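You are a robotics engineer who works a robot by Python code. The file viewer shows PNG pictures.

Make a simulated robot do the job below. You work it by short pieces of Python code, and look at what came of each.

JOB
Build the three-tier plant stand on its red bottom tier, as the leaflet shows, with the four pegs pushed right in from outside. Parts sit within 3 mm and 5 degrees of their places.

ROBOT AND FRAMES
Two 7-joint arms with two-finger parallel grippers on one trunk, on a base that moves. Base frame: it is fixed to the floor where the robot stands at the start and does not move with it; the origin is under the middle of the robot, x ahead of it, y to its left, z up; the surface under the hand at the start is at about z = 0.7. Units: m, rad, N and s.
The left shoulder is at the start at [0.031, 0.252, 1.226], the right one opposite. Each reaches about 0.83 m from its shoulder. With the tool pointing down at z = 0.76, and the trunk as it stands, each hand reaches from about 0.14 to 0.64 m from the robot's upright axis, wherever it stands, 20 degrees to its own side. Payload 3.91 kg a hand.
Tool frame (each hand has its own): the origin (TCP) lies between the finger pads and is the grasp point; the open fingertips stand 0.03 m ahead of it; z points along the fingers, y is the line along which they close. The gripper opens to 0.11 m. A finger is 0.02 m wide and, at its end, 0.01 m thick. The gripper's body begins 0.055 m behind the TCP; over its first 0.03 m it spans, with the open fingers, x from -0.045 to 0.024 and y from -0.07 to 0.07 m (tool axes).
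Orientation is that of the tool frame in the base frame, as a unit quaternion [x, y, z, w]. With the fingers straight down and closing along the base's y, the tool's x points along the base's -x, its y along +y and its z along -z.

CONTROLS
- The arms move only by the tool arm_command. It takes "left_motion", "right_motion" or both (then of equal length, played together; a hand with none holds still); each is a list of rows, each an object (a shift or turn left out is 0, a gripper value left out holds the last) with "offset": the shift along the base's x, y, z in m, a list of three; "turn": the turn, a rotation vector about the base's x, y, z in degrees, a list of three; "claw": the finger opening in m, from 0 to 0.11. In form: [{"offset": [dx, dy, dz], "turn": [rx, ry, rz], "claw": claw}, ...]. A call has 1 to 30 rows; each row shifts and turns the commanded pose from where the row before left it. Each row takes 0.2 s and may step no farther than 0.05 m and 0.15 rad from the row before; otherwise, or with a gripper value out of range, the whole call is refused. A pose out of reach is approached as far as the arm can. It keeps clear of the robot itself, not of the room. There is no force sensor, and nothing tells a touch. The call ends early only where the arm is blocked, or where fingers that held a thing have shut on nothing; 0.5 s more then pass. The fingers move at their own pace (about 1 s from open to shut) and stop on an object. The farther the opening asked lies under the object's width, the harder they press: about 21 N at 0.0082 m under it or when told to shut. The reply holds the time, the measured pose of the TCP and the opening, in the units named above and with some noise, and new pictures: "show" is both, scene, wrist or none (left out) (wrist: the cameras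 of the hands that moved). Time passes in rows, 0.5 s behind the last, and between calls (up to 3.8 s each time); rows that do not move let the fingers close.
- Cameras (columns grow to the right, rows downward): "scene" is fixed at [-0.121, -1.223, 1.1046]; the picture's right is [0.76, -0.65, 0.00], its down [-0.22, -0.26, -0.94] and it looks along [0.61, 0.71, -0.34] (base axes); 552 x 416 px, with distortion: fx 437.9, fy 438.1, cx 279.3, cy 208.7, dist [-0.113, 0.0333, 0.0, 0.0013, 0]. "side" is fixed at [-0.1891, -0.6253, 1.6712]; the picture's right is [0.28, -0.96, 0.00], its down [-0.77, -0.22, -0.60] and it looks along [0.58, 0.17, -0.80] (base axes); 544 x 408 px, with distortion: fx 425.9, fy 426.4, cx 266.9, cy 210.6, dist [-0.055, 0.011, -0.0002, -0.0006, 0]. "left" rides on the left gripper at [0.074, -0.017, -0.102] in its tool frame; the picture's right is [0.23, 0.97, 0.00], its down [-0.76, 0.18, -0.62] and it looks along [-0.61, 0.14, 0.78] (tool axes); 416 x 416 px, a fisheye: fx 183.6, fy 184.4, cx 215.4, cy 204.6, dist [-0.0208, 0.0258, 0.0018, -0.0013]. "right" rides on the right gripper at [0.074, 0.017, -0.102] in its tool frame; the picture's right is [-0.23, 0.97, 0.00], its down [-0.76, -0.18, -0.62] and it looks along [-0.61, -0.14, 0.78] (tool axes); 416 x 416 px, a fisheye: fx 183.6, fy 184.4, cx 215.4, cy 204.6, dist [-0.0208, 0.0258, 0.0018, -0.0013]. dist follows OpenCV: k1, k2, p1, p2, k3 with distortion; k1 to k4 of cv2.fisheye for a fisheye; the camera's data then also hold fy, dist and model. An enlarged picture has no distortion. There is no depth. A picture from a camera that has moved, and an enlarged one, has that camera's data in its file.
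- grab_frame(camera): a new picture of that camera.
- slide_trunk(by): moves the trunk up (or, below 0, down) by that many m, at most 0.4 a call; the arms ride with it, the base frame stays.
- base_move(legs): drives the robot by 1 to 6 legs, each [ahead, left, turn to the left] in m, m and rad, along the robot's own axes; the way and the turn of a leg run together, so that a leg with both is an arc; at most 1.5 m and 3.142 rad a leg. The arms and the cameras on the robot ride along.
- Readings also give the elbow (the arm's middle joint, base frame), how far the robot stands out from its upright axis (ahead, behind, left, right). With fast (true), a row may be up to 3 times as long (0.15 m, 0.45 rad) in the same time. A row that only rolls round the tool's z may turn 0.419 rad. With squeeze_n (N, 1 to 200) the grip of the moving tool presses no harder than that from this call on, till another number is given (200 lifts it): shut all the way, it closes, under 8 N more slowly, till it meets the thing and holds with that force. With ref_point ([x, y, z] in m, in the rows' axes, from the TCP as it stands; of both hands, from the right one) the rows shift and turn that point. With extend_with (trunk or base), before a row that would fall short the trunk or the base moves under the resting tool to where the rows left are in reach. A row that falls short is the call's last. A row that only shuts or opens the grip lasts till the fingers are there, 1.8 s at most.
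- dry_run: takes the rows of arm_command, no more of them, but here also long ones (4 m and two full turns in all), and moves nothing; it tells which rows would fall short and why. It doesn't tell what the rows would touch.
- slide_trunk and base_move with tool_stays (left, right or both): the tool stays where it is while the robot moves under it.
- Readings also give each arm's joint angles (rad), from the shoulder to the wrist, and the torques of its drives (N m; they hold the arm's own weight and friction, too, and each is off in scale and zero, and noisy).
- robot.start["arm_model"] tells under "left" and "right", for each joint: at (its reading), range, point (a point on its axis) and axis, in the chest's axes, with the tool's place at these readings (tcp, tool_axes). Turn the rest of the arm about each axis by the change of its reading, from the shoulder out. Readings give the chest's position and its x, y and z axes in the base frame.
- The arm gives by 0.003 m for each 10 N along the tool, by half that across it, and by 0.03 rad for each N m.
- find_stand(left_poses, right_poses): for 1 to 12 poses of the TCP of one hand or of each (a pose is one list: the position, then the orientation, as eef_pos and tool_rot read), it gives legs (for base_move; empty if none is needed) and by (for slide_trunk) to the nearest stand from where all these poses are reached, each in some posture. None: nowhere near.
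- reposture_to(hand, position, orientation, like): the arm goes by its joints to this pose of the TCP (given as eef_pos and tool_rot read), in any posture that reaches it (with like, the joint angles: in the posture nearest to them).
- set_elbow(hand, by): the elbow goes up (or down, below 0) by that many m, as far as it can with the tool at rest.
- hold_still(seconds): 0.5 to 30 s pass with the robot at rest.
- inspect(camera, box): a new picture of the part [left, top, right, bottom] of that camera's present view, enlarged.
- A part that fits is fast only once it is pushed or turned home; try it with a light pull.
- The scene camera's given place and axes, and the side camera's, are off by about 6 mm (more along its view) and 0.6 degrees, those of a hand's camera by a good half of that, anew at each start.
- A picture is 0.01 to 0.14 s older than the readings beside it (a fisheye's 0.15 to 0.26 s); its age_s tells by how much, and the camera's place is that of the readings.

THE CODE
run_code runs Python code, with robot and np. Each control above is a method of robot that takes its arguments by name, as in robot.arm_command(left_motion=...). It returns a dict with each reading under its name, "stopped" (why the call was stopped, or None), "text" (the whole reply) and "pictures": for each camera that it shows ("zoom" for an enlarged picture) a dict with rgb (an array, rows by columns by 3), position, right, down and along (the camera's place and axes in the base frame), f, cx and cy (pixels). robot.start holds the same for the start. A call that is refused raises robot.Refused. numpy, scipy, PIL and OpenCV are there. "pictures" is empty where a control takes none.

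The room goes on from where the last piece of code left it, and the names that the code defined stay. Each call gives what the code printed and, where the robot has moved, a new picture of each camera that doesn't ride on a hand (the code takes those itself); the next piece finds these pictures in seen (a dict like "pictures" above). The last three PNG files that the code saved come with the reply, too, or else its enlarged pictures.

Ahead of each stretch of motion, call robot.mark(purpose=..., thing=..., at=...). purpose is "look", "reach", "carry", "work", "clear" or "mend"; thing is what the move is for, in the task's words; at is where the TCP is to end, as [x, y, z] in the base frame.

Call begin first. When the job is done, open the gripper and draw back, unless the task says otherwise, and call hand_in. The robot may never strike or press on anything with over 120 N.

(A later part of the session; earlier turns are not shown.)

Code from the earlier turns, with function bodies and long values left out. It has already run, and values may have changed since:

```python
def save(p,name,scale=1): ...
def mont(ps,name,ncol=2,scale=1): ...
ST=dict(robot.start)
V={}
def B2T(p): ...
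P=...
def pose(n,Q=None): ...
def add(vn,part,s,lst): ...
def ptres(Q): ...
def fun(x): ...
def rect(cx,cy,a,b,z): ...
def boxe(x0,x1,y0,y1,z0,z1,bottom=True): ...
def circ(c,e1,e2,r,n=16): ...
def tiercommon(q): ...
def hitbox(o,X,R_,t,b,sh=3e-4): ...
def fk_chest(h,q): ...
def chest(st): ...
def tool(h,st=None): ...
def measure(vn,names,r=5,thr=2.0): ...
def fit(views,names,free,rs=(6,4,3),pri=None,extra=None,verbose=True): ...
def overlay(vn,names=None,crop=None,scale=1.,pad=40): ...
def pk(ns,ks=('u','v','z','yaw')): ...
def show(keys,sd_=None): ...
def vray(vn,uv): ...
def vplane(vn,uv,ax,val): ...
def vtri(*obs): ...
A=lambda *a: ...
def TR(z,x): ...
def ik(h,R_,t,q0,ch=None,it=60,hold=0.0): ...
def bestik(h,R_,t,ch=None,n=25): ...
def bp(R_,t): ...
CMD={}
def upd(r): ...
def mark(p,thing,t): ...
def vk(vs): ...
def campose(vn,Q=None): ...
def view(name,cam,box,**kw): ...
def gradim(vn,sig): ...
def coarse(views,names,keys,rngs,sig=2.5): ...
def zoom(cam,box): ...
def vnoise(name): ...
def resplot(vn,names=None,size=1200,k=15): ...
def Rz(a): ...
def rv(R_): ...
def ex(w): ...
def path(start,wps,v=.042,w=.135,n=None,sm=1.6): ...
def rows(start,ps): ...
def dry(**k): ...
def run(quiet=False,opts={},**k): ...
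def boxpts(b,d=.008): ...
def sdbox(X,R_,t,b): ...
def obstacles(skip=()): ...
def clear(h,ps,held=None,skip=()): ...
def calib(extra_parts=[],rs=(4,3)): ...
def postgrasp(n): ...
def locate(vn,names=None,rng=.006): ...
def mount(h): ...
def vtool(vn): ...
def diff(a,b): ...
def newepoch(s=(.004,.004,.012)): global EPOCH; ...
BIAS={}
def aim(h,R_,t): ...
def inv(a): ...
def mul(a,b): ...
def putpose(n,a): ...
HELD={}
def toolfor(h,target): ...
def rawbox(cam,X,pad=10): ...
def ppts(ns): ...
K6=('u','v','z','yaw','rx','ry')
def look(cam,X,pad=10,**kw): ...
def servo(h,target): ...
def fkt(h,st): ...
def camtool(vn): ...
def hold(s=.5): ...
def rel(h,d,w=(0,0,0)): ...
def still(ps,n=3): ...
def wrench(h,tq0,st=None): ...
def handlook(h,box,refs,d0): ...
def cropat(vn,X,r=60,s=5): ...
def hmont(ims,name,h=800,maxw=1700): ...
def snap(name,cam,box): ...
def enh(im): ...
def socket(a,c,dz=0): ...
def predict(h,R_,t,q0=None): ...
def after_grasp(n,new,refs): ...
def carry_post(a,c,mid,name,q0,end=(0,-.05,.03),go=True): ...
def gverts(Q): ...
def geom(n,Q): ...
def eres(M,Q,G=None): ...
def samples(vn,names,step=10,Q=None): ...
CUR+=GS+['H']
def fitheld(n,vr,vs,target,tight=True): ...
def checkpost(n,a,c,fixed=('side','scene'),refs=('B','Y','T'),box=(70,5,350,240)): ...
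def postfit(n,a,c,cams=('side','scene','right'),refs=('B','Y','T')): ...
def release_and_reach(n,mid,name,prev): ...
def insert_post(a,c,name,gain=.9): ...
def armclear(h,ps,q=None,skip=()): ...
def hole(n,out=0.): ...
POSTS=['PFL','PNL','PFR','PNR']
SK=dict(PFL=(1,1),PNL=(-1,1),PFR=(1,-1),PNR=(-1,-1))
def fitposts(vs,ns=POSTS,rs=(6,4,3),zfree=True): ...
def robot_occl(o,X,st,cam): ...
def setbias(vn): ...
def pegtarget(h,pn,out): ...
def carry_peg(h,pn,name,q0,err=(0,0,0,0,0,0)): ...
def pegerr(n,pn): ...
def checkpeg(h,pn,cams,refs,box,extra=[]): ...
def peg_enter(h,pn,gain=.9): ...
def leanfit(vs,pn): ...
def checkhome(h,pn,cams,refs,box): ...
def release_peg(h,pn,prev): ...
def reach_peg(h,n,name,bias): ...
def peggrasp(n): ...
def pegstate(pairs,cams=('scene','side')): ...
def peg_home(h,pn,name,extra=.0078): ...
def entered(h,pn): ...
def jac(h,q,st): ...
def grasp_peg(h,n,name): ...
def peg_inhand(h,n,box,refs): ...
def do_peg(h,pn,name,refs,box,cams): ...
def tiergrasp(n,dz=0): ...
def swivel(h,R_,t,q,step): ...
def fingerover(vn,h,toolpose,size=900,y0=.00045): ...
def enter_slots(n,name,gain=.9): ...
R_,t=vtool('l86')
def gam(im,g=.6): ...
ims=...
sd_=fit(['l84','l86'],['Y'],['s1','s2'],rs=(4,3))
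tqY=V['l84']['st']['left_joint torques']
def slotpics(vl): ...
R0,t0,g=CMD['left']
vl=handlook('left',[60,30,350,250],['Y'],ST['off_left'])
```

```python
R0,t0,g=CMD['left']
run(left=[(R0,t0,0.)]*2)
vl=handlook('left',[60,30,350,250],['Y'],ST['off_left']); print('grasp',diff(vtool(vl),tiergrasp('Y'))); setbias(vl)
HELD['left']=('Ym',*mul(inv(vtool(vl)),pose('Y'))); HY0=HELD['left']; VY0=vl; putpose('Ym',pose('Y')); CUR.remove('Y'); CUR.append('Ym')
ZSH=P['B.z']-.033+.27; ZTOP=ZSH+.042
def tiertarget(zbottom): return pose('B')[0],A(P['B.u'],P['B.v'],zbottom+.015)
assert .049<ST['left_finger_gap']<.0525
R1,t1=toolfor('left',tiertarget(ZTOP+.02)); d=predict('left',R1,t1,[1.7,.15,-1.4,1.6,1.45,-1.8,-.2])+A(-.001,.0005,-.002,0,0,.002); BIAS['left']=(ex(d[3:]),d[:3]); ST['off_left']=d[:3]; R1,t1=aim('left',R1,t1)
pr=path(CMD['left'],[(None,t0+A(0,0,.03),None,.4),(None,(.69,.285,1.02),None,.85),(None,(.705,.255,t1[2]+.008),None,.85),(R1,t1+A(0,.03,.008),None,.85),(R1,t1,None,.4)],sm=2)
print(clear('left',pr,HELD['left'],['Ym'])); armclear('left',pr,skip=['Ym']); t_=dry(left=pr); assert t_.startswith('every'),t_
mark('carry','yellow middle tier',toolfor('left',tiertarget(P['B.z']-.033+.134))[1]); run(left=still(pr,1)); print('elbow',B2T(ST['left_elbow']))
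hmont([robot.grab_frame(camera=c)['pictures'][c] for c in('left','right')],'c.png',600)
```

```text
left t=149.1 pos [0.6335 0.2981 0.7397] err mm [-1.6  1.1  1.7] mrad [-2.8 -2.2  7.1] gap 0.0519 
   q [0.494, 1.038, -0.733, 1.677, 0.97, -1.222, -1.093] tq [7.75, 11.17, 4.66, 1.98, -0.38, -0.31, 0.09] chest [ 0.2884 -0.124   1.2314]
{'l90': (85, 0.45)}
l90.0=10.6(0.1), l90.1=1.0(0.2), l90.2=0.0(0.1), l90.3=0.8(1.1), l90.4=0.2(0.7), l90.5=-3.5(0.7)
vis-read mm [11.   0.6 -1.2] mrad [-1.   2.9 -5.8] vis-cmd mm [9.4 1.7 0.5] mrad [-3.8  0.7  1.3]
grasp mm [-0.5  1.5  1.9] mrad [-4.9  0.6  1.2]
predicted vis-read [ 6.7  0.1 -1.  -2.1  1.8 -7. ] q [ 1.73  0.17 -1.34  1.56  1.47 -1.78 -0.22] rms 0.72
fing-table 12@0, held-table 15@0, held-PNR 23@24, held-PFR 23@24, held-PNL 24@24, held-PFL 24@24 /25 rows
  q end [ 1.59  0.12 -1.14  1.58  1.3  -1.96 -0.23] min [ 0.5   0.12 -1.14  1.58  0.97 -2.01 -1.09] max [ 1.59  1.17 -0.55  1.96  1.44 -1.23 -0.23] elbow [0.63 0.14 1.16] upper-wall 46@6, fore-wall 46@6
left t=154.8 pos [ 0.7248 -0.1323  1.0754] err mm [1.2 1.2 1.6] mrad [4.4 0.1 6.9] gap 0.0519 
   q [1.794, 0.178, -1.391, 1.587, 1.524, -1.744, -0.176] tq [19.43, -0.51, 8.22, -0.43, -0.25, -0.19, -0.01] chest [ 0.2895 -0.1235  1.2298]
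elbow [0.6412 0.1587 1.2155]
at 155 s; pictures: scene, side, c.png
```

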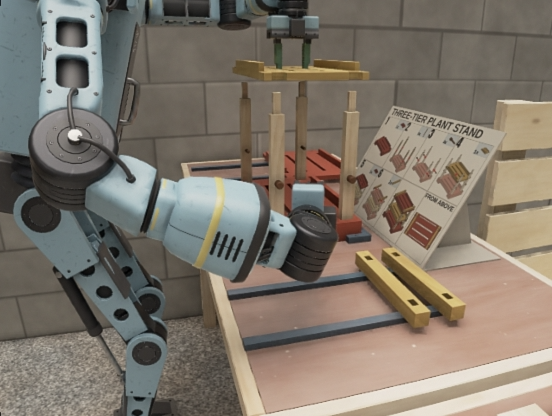

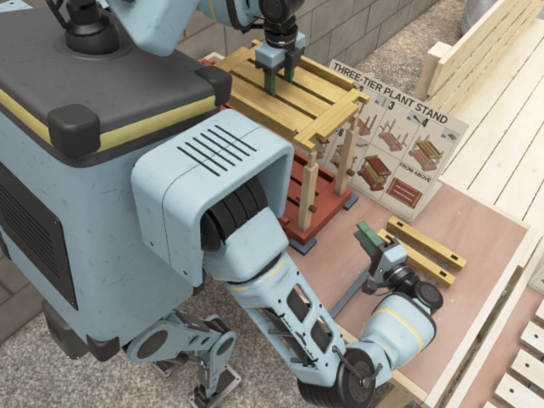

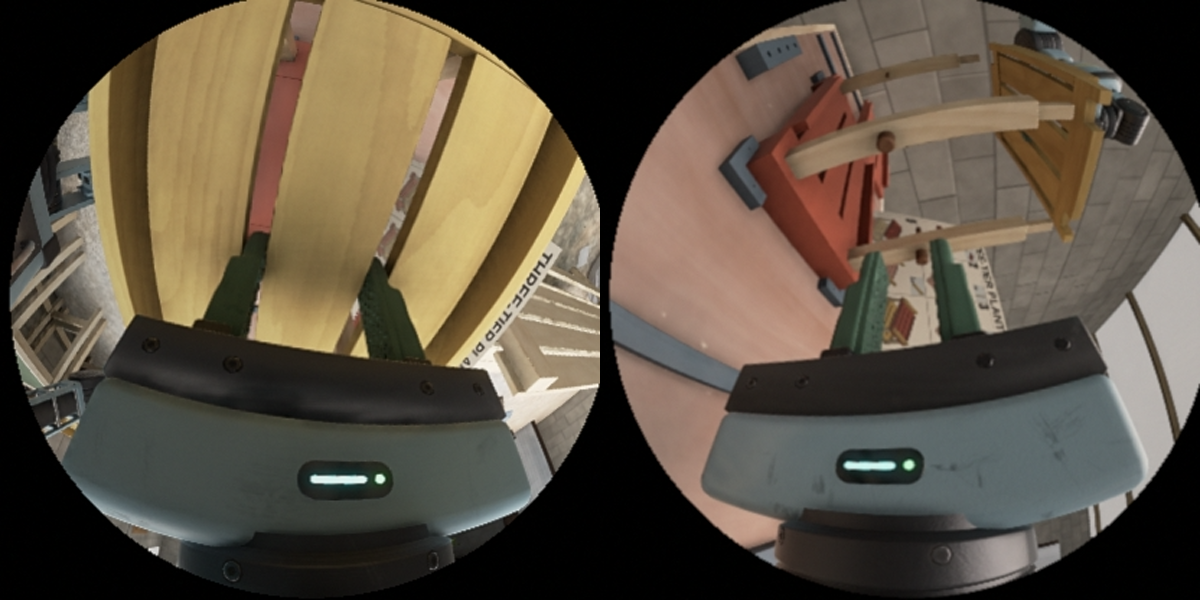

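```python
R0,t0,_=CMD['left']; q=np.array(ST['left_joint angles'])
for i in range(7):
    q,e,pts=swivel('left',R0,t0,q,.2); print(pts[3].round(3),end=''); armclear('left',path(CMD['left'],[(None,t0+A(0,0,-.2))]),q,skip=['Ym'])
r=robot.set_elbow(hand='left',by=.10); upd(r); print(B2T(ST['left_elbow']),ST['left_joint angles'],diff(tool('left'),CMD['left']),ST['time_s'])
def tiererr(n):
    R_,t=pose(n); Rb,tb_=pose('B'); zb=t[2]-.015; out=[]
    for pn in POSTS:
        a,c=SK[pn]; X=t+R_@A(a*P['su'],c*P['sv'],-.015); Rp,tp=pose(pn); ax=tp+Rp[:,2]*(X[2]-tp[2]); out.append(np.r_[((X-ax)@Rb)[:2],X[2]-ZSH]*1000)
    out=np.array(out); print(n,'vs B',diff((R_,t),tiertarget(ZSH)),'\n   per post (du,dv,height over shoulder)',dict(zip(POSTS,out.round(1).tolist()))); return out
def checktier(n,first=False,cams=('scene','side'),useright=True,rs=(8,5,3,2)):
    putpose(n,mul((ST['rot_left']@tool('left')[0],tool('left')[1]+ST['off_left']),HELD['left'][1:]))
    vs=[look(c,ppts([n]+POSTS),10) for c in cams]
    if first: g=np.arange(-.006,.0061,.0015); print(coarse(vs,[n],pk([n],('u','v','z','rx')),[g,g,g,[-.02,-.01,0,.01,.02]]))
    fit(vs,[n],pk([n],K6),rs=rs); 
    if useright:
        vr=look('right',[100,10,350,200]); vs.append(vr)
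        for k in range(6): P['%s.%d'%(vr,k)]=RV[k]
        fit([vr],['B']+POSTS,vk([vr]),rs=(12,8,5,3),pri={k:(P[k],.003 if k[-1] in '012' else .01) for k in vk([vr])},verbose=False)
    pri={}
    for pn in POSTS:
        t=socket(*SK[pn])[1]; pri.update({pn+'.u':(t[0],.0004),pn+'.v':(t[1]+SK[pn][1]*.0003,.0004),pn+'.rx':(0,.01),pn+'.ry':(0,.01)})
    pri.update({k:(P[k],.003 if k[-1] in '012' else .01) for k in vk(vs)})
    sd_=fit(vs,[n,'B']+POSTS,pk([n],K6)+pk(POSTS,('u','v','rx','ry'))+vk(vs),rs=(6,4,3,2),pri=pri)
    print('sd',[round(sd_[k]*1000,2) for k in pk([n],K6)]); [print('  ',pn,diff(pose(pn),socket(*SK[pn]))) for pn in POSTS]; e=tiererr(n)
    Rt,tt=mul(pose(n),inv(HELD['left'][1:])); BIAS['left']=(Rt@CMD['left'][0].T,tt-CMD['left'][1]); ST['off_left']=tt-tool('left')[1]; ST['rot_left']=Rt@tool('left')[0].T; print('vis-cmd',diff((Rt,tt),CMD['left']),'vis-read',diff((Rt,tt),tool('left')))
    hmont([overlay(v,[n]+POSTS,crop=True,scale=1000) for v in vs[:2]],'a.png',950)
    if useright: save(overlay(vs[-1],[n]+POSTS,crop=True,scale=1200),'b.png')
    return vs,e
ST['rot_left']=ex(A(-.002,.002,-.007)); RV=[.0025,0,-.001,-.003,-.006,-.010]
vs,e=checktier('Ym',first=True); RV=[P[k] for k in vk(vs)]
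```

```text
[0.639 0.163 1.24 ]  q end [ 1.59  0.15 -1.72  1.46  1.33 -1.35 -0.23] min [ 1.59  0.15 -1.72  1.46  1.33 -1.62 -0.23] max [ 1.87  0.19 -1.52  1.59  1.6  -1.35 -0.18] elbow [0.63 0.15 1.14] fore-PNL 10@6
[0.637 0.163 1.268]  q end [ 1.67  0.14 -1.84  1.46  1.43 -1.26 -0.21] min [ 1.67  0.14 -1.84  1.46  1.43 -1.53 -0.21] max [ 1.96  0.19 -1.63  1.59  1.69 -1.26 -0.18] elbow [0.63 0.15 1.16] fore-PNL 23@6
[0.633 0.16  1.295]  q end [ 1.76  0.11 -1.96  1.46  1.52 -1.17 -0.2 ] min [ 1.76  0.11 -1.96  1.46  1.52 -1.43 -0.21] max [ 2.05  0.18 -1.75  1.59  1.78 -1.17 -0.19] elbow [0.64 0.14 1.18] fore-PNL 36@6
[0.626 0.154 1.321]  q end [ 1.84  0.07 -2.07  1.46  1.63 -1.07 -0.2 ] min [ 1.84  0.07 -2.07  1.46  1.63 -1.33 -0.23] max [ 2.14  0.16 -1.86  1.59  1.87 -1.07 -0.2 ] elbow [0.64 0.13 1.21] fore-PNL 47@6
[0.619 0.146 1.345]  q end [ 1.92  0.02 -2.18  1.46  1.74 -0.97 -0.21] min [ 1.92  0.02 -2.18  1.46  1.74 -1.24 -0.27] max [ 2.23  0.13 -1.97  1.59  1.97 -0.97 -0.21] elbow [0.64 0.11 1.23] 
[0.609 0.134 1.368]  q end [ 1.99 -0.04 -2.29  1.46  1.86 -0.88 -0.24] min [ 1.99 -0.04 -2.29  1.46  1.86 -1.15 -0.31] max [ 2.31  0.09 -2.07  1.59  2.08 -0.88 -0.24] elbow [0.64 0.1  1.25] 
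[0.599 0.12  1.388]  q end [ 2.05 -0.1  -2.4   1.46  1.99 -0.78 -0.29] min [ 2.05 -0.1  -2.4   1.46  1.99 -1.07 -0.37] max [ 2.39  0.04 -2.17  1.59  2.19 -0.78 -0.29] elbow [0.63 0.08 1.27] 
[0.6297 0.1598 1.3092] [2.124, 0.169, -1.799, 1.585, 1.85, -1.396, -0.216] mm [1.2 0.8 1.1] mrad [4.4 0.1 4.1] 156.1
(np.float64(2832.290229091782), (np.float64(0.0014999999999999979), np.float64(-0.0015000000000000013), np.float64(0.0014999999999999979), 0))
{'sc91': (174, 0.41), 'sd92': (172, 0.19)}
{'sc91': (448, 0.34), 'sd92': (323, 0.25), 'r93': (369, 0.28)}
sd [np.float64(0.1), np.float64(0.11), np.float64(0.08), np.float64(0.61), np.float64(0.53), np.float64(0.62)]
   PFL mm [0.2 0.2 0.4] mrad [-1.1  0.1  0. ]
   PNL mm [0.2 0.3 0.4] mrad [-5.   1.9  0. ]
   PFR mm [ 0.2 -0.4  0.3] mrad [ 0.4 -0.4  1.7]
   PNR mm [-0.2  0.   0.4] mrad [-0.4 -0.9 -5. ]
Ym vs B mm [ 1.1 -1.6 65.6] mrad [4.9 1.2 4.6] 
   per post (du,dv,height over shoulder) {'PFL': [0.2, -1.7, 66.3], 'PNL': [-0.4, -3.9, 66.5], 'PFR': [1.9, -0.6, 64.7], 'PNR': [2.4, -2.0, 64.9]}
vis-cmd mm [ 6.8 -1.1  0.6] mrad [ 2.8  2.9 -0.4] vis-read mm [ 5.6 -1.8 -0.5] mrad [-1.6  2.9 -4.6]
at 156 s; pictures: scene, side, a.png, b.png
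```

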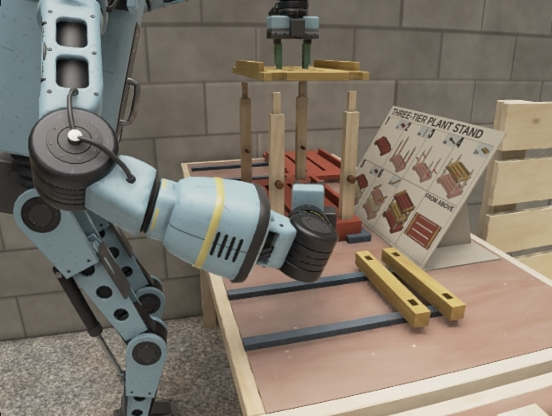

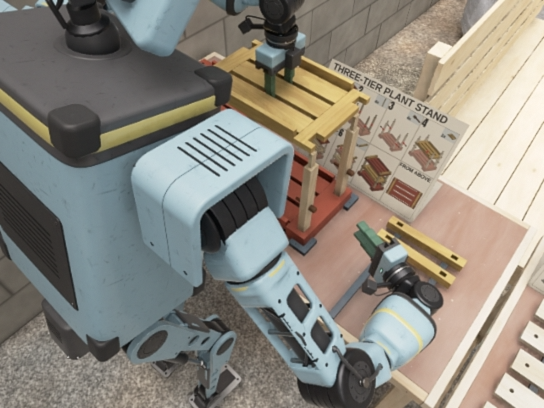

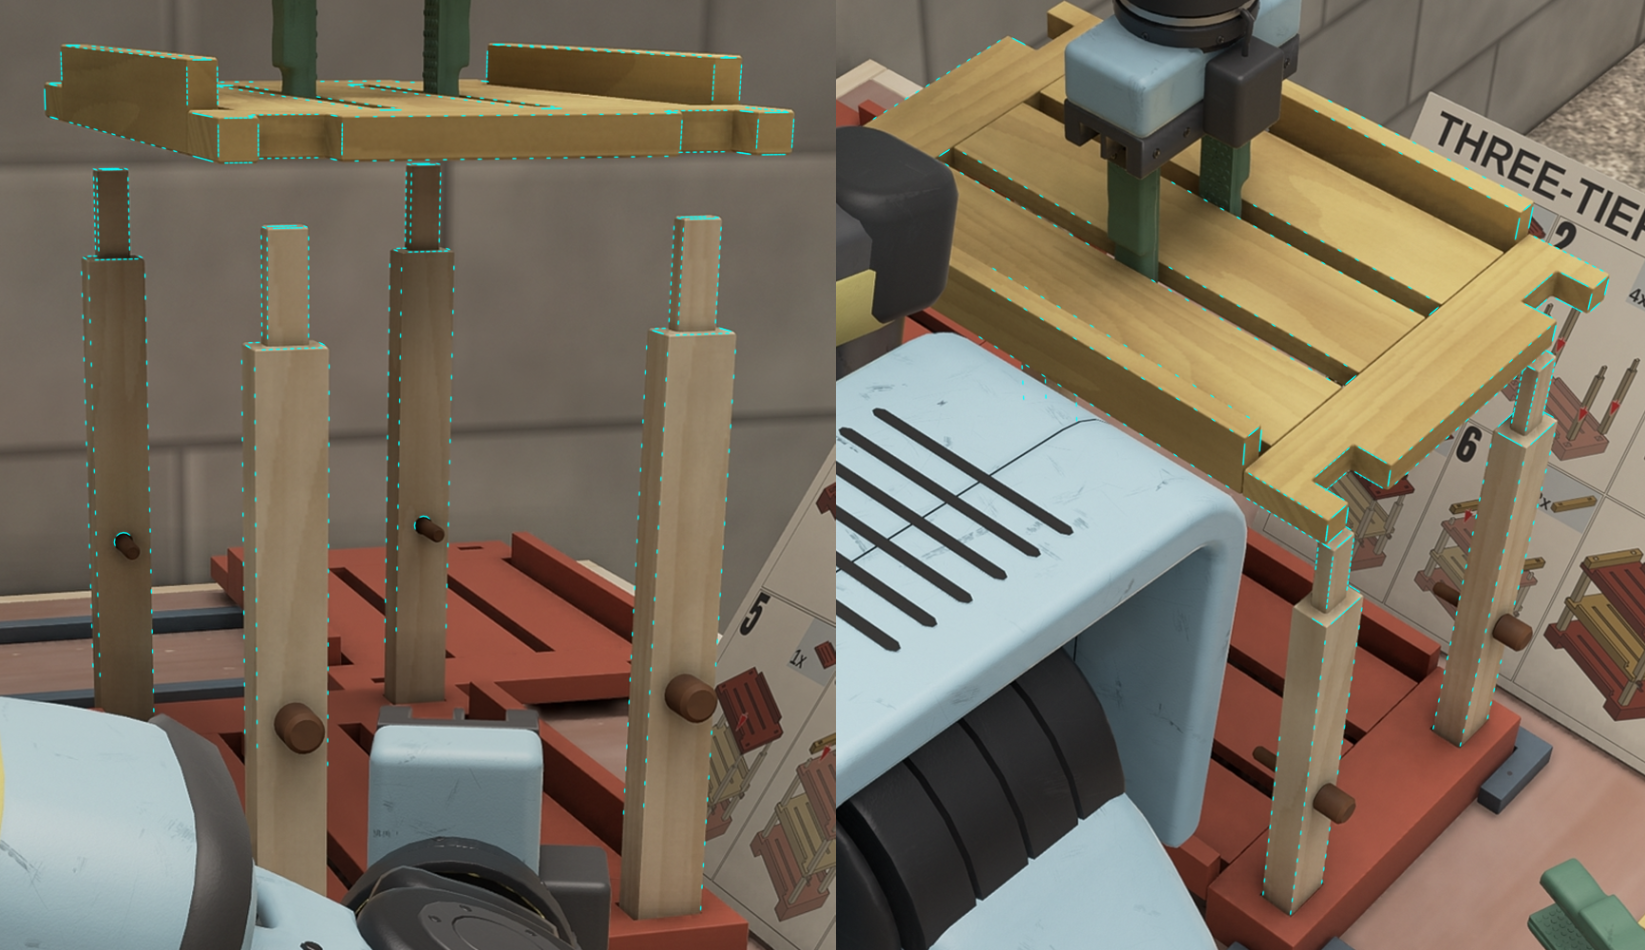

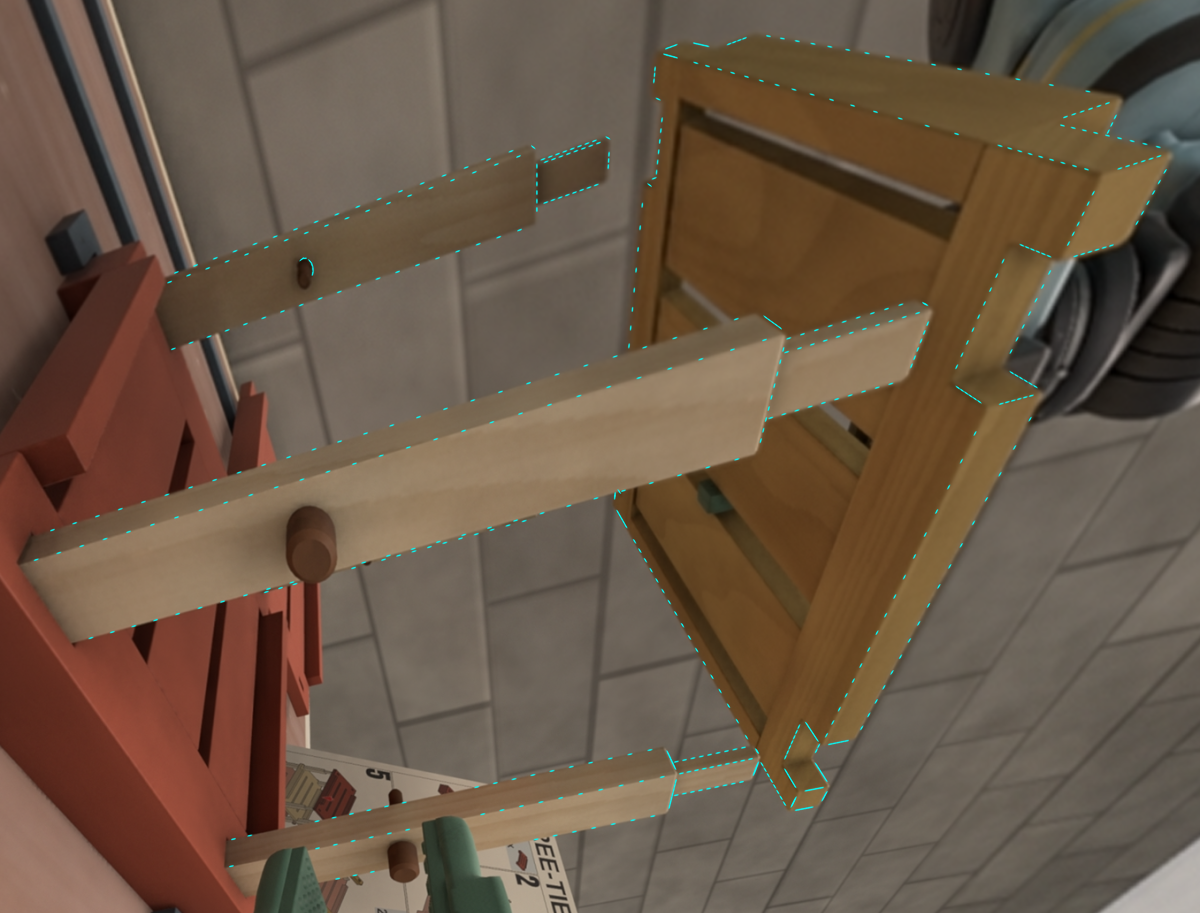

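```python
import inspect as _i
def checktier(n,first=False,cams=('scene','side'),useright=True,rs=(8,5,3,2),lean=.003):
    putpose(n,mul((ST['rot_left']@tool('left')[0],tool('left')[1]+ST['off_left']),HELD['left'][1:]))
    vs=[look(c,ppts([n]+POSTS),10) for c in cams]
    if first: g=np.arange(-.006,.0061,.0015); print(coarse(vs,[n],pk([n],('u','v','z','rx')),[g,g,g,[-.02,-.01,0,.01,.02]]))
    fit(vs,[n],pk([n],K6),rs=rs,verbose=False)
    if useright:
        vr=look('right',[100,10,350,200]); vs.append(vr)
        cp=RCAM; d=np.array([P['right.%d'%k] for k in range(6)]); c0=campose(vr); x=np.r_[cp[1]-c0[1],rv(cp[0]@c0[0].T)]
        for k in range(6): P['%s.%d'%(vr,k)]=float(x[k])
        fit([vr],['B']+POSTS,vk([vr]),rs=(12,8,5,3),pri={k:(P[k],.002 if k[-1] in '012' else .005) for k in vk([vr])},verbose=False)
    pri={}
    for pn in POSTS:
        t=socket(*SK[pn])[1]; pri.update({pn+'.u':(t[0],.0004),pn+'.v':(t[1]+SK[pn][1]*.0003,.0004),pn+'.rx':(0,lean),pn+'.ry':(0,lean)})
    pri.update({k:(P[k],.002 if k[-1] in '012' else .005) for k in vk(vs)})
    sd_=fit(vs,[n,'B']+POSTS,pk([n],K6)+pk(POSTS,('u','v','rx','ry'))+vk(vs),rs=(6,4,3,2),pri=pri)
    print('sd',[round(float(sd_[k])*1000,2) for k in pk([n],K6)]); [print('  ',pn,diff(pose(pn),socket(*SK[pn]))) for pn in POSTS]; e=tiererr(n)
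    Rt,tt=mul(pose(n),inv(HELD['left'][1:])); BIAS['left']=(Rt@CMD['left'][0].T,tt-CMD['left'][1]); ST['off_left']=tt-tool('left')[1]; ST['rot_left']=Rt@tool('left')[0].T; print('vis-cmd',diff((Rt,tt),CMD['left']),'vis-read',diff((Rt,tt),tool('left')),'elbow',B2T(ST['left_elbow']))
    hmont([overlay(v,[n]+POSTS,crop=True,scale=1000) for v in vs[:2]],'a.png',900)
    if useright: save(overlay(vs[-1],[n]+POSTS,crop=True,scale=1100),'b.png')
    return vs,e
RCAM=campose(vs[-1]); P['PNL.rx']=0.
R1,t1=servo('left',tiertarget(ZSH+.005))
pr=path(CMD['left'],[(R1,t1+A(0,0,.043),None,.25),(R1,t1+A(0,0,.008),None,.25),(R1,t1,None,.1)],sm=1)
run(left=still(pr)); vs,e=checktier('Ym')
```

```text
left t=159.1 pos [ 0.7224 -0.1305  1.0145] err mm [-0.   1.3  1.3] mrad [1.5 3.9 1.5] gap 0.0519 
   q [2.025, 0.169, -1.862, 1.604, 1.754, -1.304, -0.202] tq [19.82, 0.71, 8.08, -2.74, -0.34, -0.14, 0.06] chest [ 0.2893 -0.124   1.2313]
{'sc94': (380, 0.35), 'sd95': (242, 0.35), 'r96': (345, 0.34)}
sd [0.12, 0.14, 0.09, 0.71, 0.61, 0.77]
   PFL mm [0.2 0.3 0.4] mrad [-0.3  0.2  0. ]
   PNL mm [0.2 0.3 0.4] mrad [-0.3  0.4  0. ]
   PFR mm [ 0.2 -0.4  0.3] mrad [ 0.1 -0.4  1.7]
   PNR mm [-0.3 -0.   0.4] mrad [-0.5 -1.2 -5. ]
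Ym vs B mm [-0.6  0.7  5.2] mrad [-3.3  3.5 -4.2] 
   per post (du,dv,height over shoulder) {'PFL': [-0.2, -0.1, 4.4], 'PNL': [-0.2, 0.6, 5.0], 'PFR': [-1.4, 0.8, 5.5], 'PNR': [-0.8, 0.9, 6.1]}
vis-cmd mm [ 6.3 -0.3  0.8] mrad [-0.5  6.4 -4.7] vis-read mm [ 6.3 -1.7 -0.5] mrad [-2.   2.6 -6.2] elbow [0.6365 0.1588 1.279 ]
at 159 s; pictures: scene, side, a.png, b.png
```

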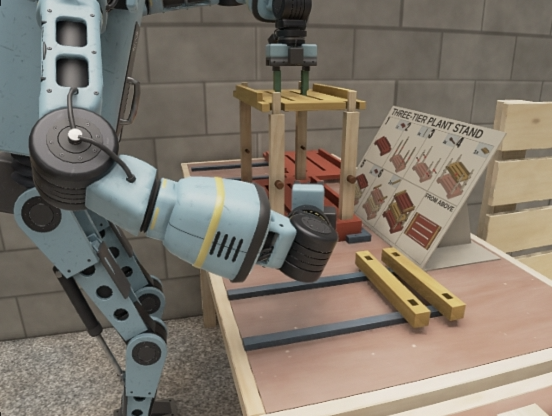

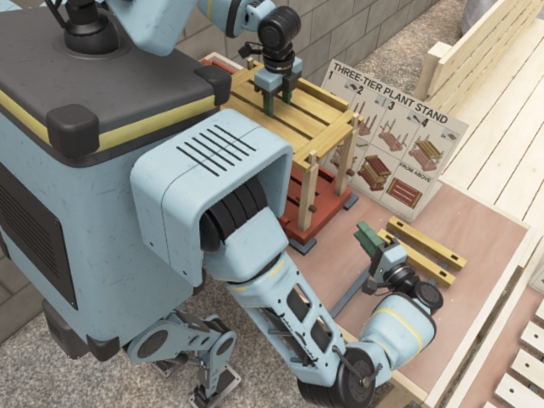

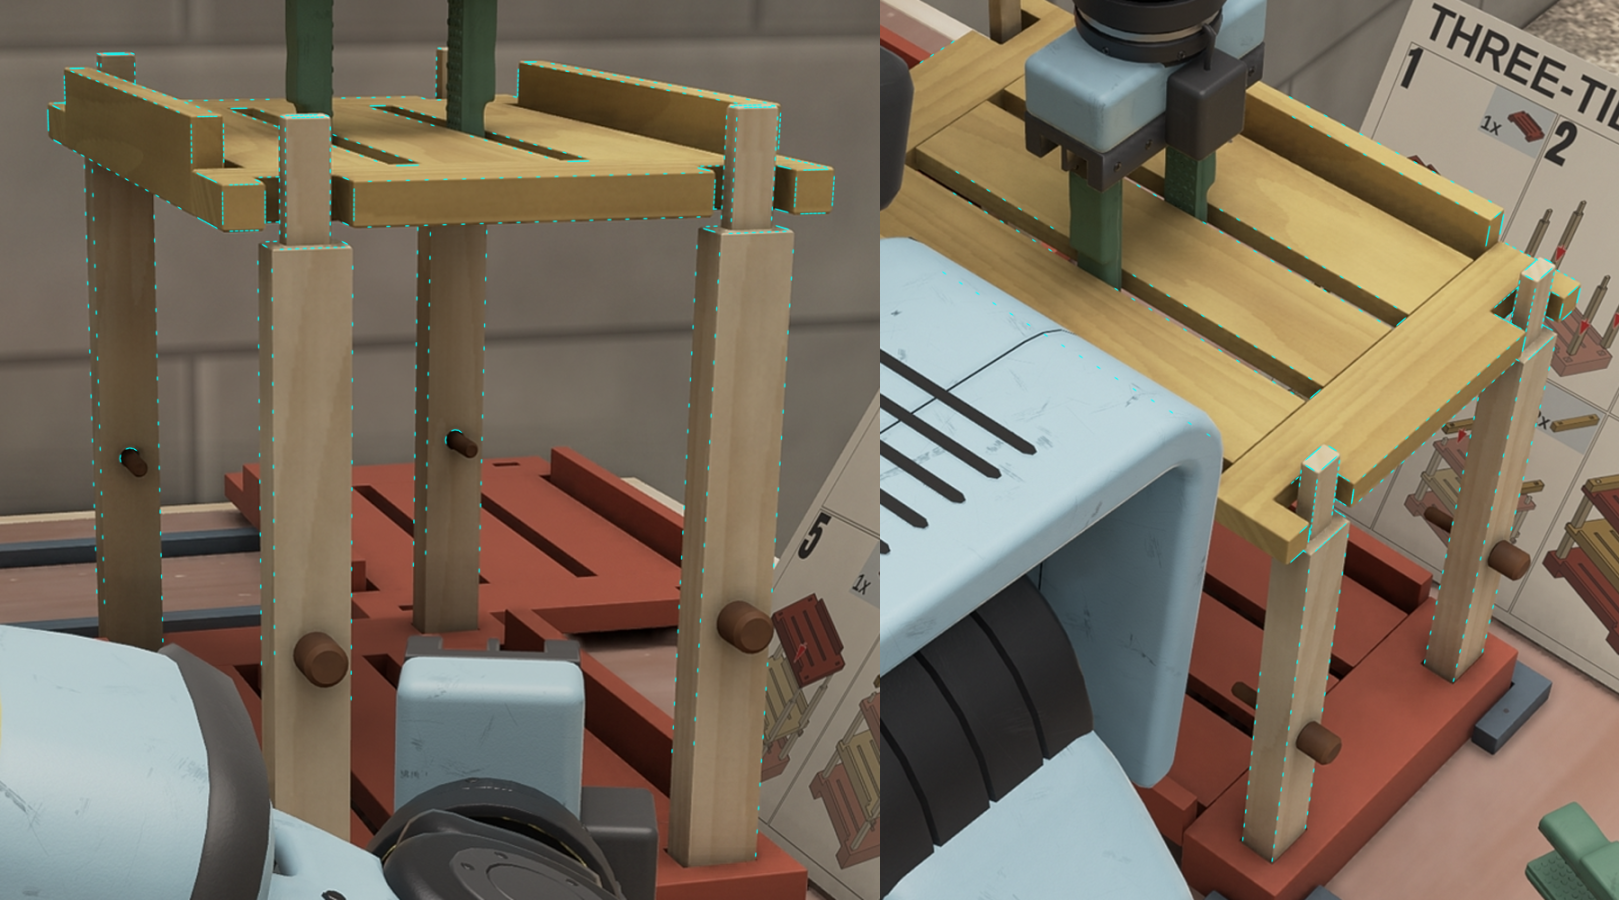

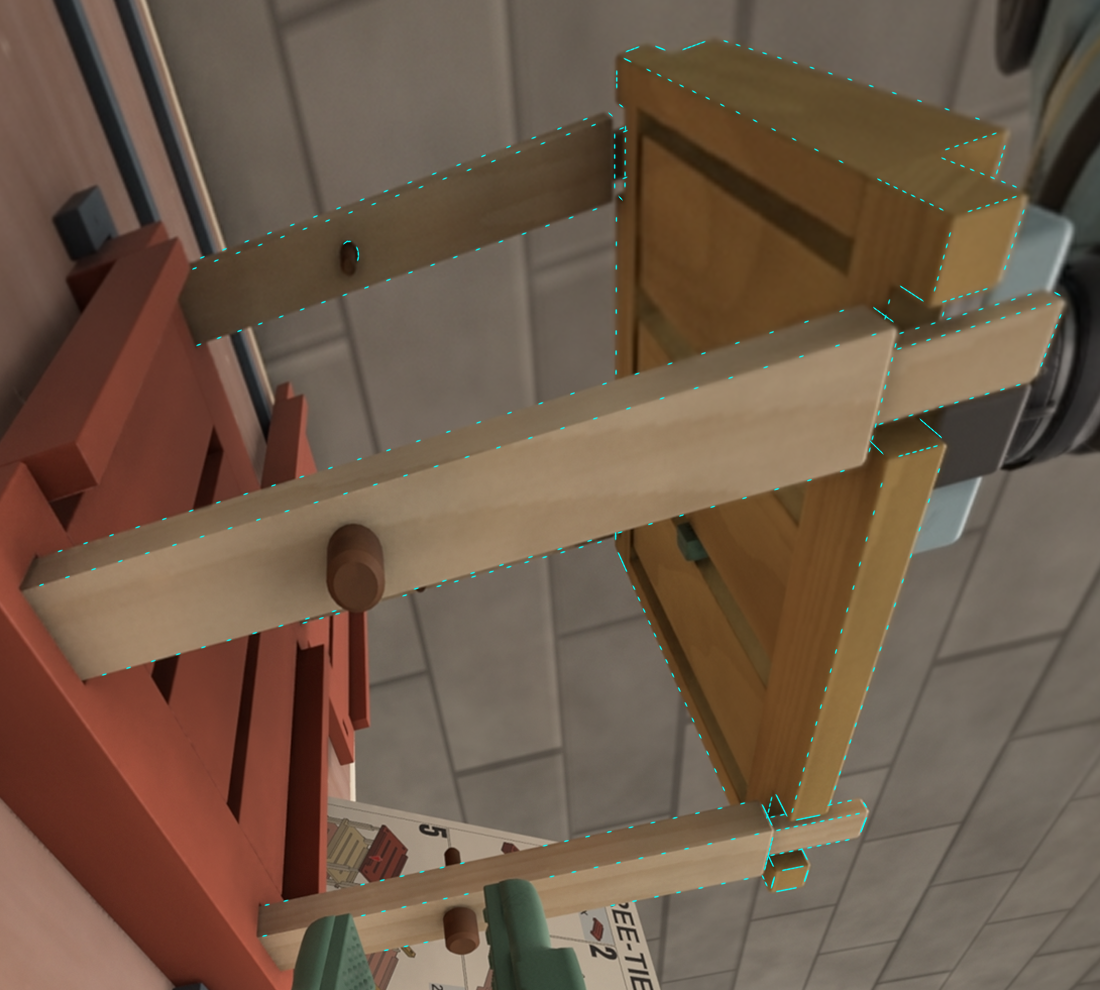

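```python
tqT=list(ST['left_joint torques'])
R1,t1=rel('left',(.0006,-.0004,0),(0,0,.0027))
run(left=still([(R1,t1+A(0,0,-z),0.) for z in(.002,.0035,.005,.007,.009,.011)])); print(wrench('left',tqT)); vs,e=checktier('Ym')
```

```text
left t=160.9 pos [ 0.7215 -0.1297  1.005 ] err mm [-1.5  2.5  2.8] mrad [1.5 3.9 1.6] gap 0.0519 
   q [2.007, 0.169, -1.871, 1.604, 1.737, -1.29, -0.199] tq [19.51, 0.48, 8.09, -2.62, -0.21, -0.12, 0.04] chest [ 0.2894 -0.1239  1.2313]
(array([-0. , -0.5, -0.3]), array([ 0.05,  0.13, -0.02]))
{'sc97': (375, 0.33), 'sd98': (238, 0.3), 'r99': (337, 0.32)}
sd [0.12, 0.14, 0.09, 0.69, 0.61, 0.77]
   PFL mm [0.2 0.3 0.4] mrad [-0.4  0.   0. ]
   PNL mm [0.2 0.3 0.4] mrad [-0.2  0.7  0. ]
   PFR mm [ 0.1 -0.5  0.3] mrad [-0.6 -3.2  1.7]
   PNR mm [-0.3 -0.   0.4] mrad [-0.5 -1.7 -5. ]
Ym vs B mm [-0.9  1.6 -4.9] mrad [-2.6  3.4 -3.4] 
   per post (du,dv,height over shoulder) {'PFL': [-0.6, 0.9, -5.6], 'PNL': [-0.7, 1.5, -5.0], 'PFR': [-0.7, 1.6, -4.7], 'PNR': [-0.8, 1.7, -4.2]}
vis-cmd mm [5.4 1.  1.7] mrad [ 0.2  6.3 -6.5] vis-read mm [ 6.9 -1.5 -1.1] mrad [-1.3  2.5 -8.1] elbow [0.6375 0.1576 1.2737]
at 161 s; pictures: scene, side, a.png, b.png
```

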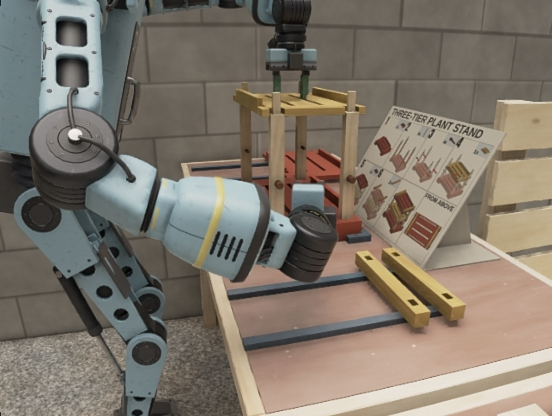

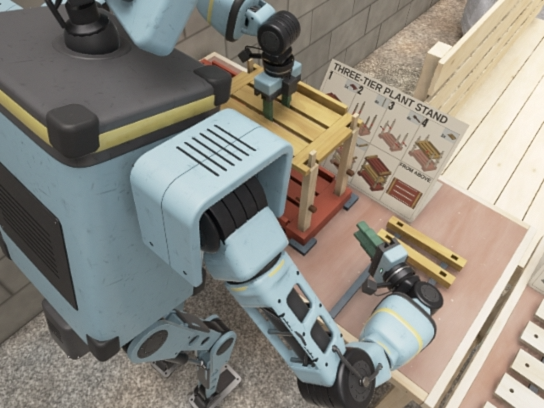

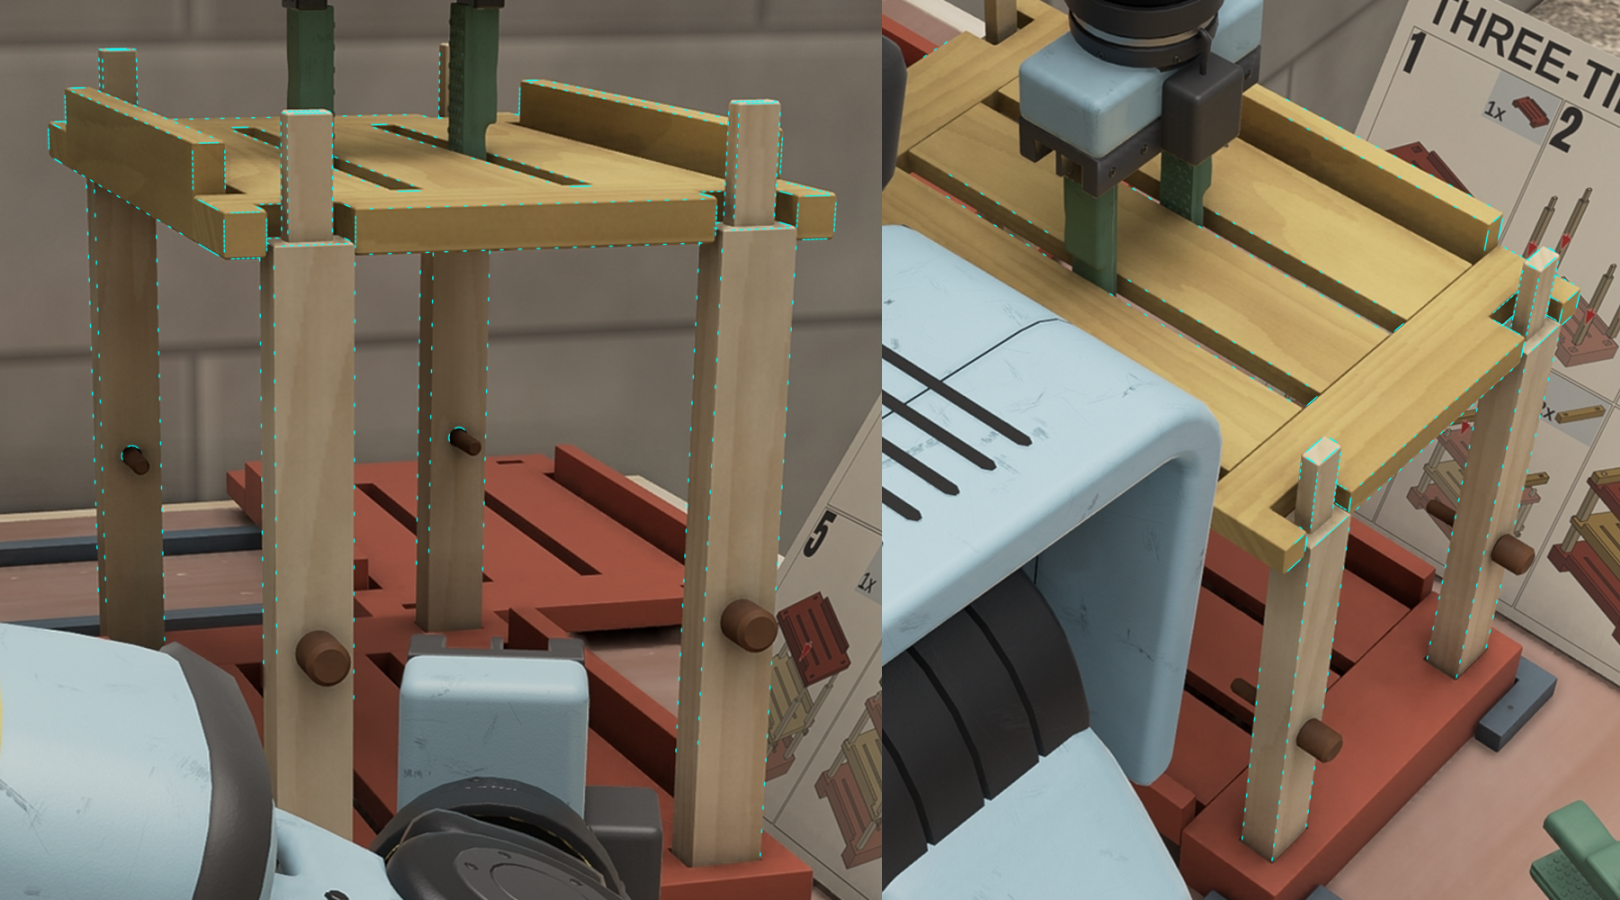

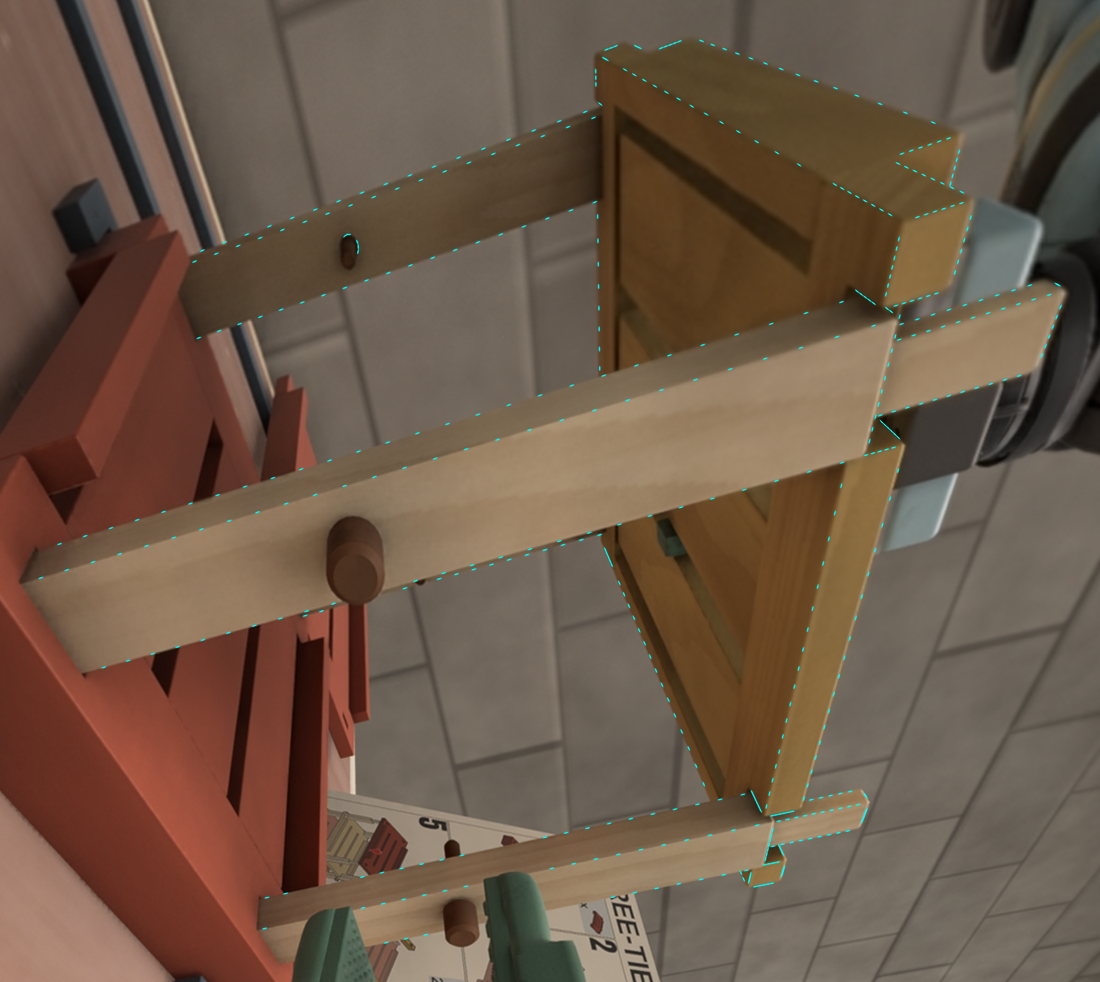

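```python
ZPEG=P['B.z']-.033+.1335
R1,t1=rel('left',(.0006,-.0012,ZPEG-(ZSH-.0049)),(.001,-.002,.002))
def foreclear():
    Rc,tc=chest(ST); pts=fk_chest('left',ST['left_joint angles'])[2]@Rc.T+tc+ST['off_left']; X=pts[3]+(pts[5]-pts[3])*np.linspace(0,1,30)[:,None]
    return np.min([sdbox(X,*pose('PNL'),b) for b in geom('PNL',P)[1]])
pr=path(CMD['left'],[(R1,t1+A(0,0,.11),None,.3),(R1,t1+A(0,0,.012),None,.36),(R1,t1+A(0,0,-.003),None,.13)],sm=1.2)
k=[i for i,p in enumerate(pr) if p[1][2]<t1[2]+.05][0]
run(left=pr[:k+1]); print(foreclear(),B2T(ST['left_elbow']))
assert foreclear()>.115 and tool('left')[1][2]-CMD['left'][1][2]<.006
run(left=still(pr[k+1:])); print(foreclear()); vs,e=checktier('Ym'); print('bottom over peg tops',(P['Ym.z']-.015-ZPEG)*1000)
```

```text
left t=162.7 pos [ 0.7219 -0.1331  0.9184] err mm [-1.8  0.4  1.7] mrad [-1.7  2.5  2.3] gap 0.0519 
   q [1.874, 0.117, -1.983, 1.536, 1.625, -1.157, -0.18] tq [20.2, 0.31, 7.74, -1.85, -0.22, -0.13, 0.07] chest [ 0.2892 -0.124   1.2317]
0.14450171126570108 [0.6422 0.1391 1.226 ]
left t=164.5 pos [ 0.7224 -0.1314  0.8723] err mm [-1.2  2.   4.7] mrad [-1.7  2.5  2.3] gap 0.0519 
   q [1.784, 0.094, -2.012, 1.463, 1.566, -1.114, -0.197] tq [15.33, -1.1, 4.45, -1.61, -0.31, 0.05, 0.03] chest [ 0.2887 -0.1225  1.2323]
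0.11129034126744594
{'sc100': (329, 0.31), 'sd101': (196, 0.28), 'r102': (324, 0.29)}
sd [0.14, 0.18, 0.12, 0.81, 0.75, 0.89]
   PFL mm [0.1 0.3 0.4] mrad [ 0.4  1.2 -0. ]
   PNL mm [0.2 0.3 0.4] mrad [-0.1  1.3  0. ]
   PFR mm [ 0.1 -0.5  0.3] mrad [3.8 0.5 1.7]
   PNR mm [-0.3 -0.2  0.4] mrad [ 5.1  0.5 -5. ]
Ym vs B mm [   0.1   -0.9 -136.9] mrad [ 0.1 -1.5  1.8] 
   per post (du,dv,height over shoulder) {'PFL': [-0.4, -0.9, -136.8], 'PNL': [-0.5, -1.3, -137.0], 'PFR': [0.3, 0.3, -136.8], 'PNR': [0.7, -0.1, -137.1]}
vis-cmd mm [ 5.7 -0.4  4.2] mrad [ 1.9  3.4 -3.3] vis-read mm [ 6.9 -2.4 -0.5] mrad [ 3.6  0.9 -5.6] elbow [0.6389 0.1343 1.1956]
bottom over peg tops -0.42815755758396357
at 165 s; pictures: scene, side, a.png, b.png
```

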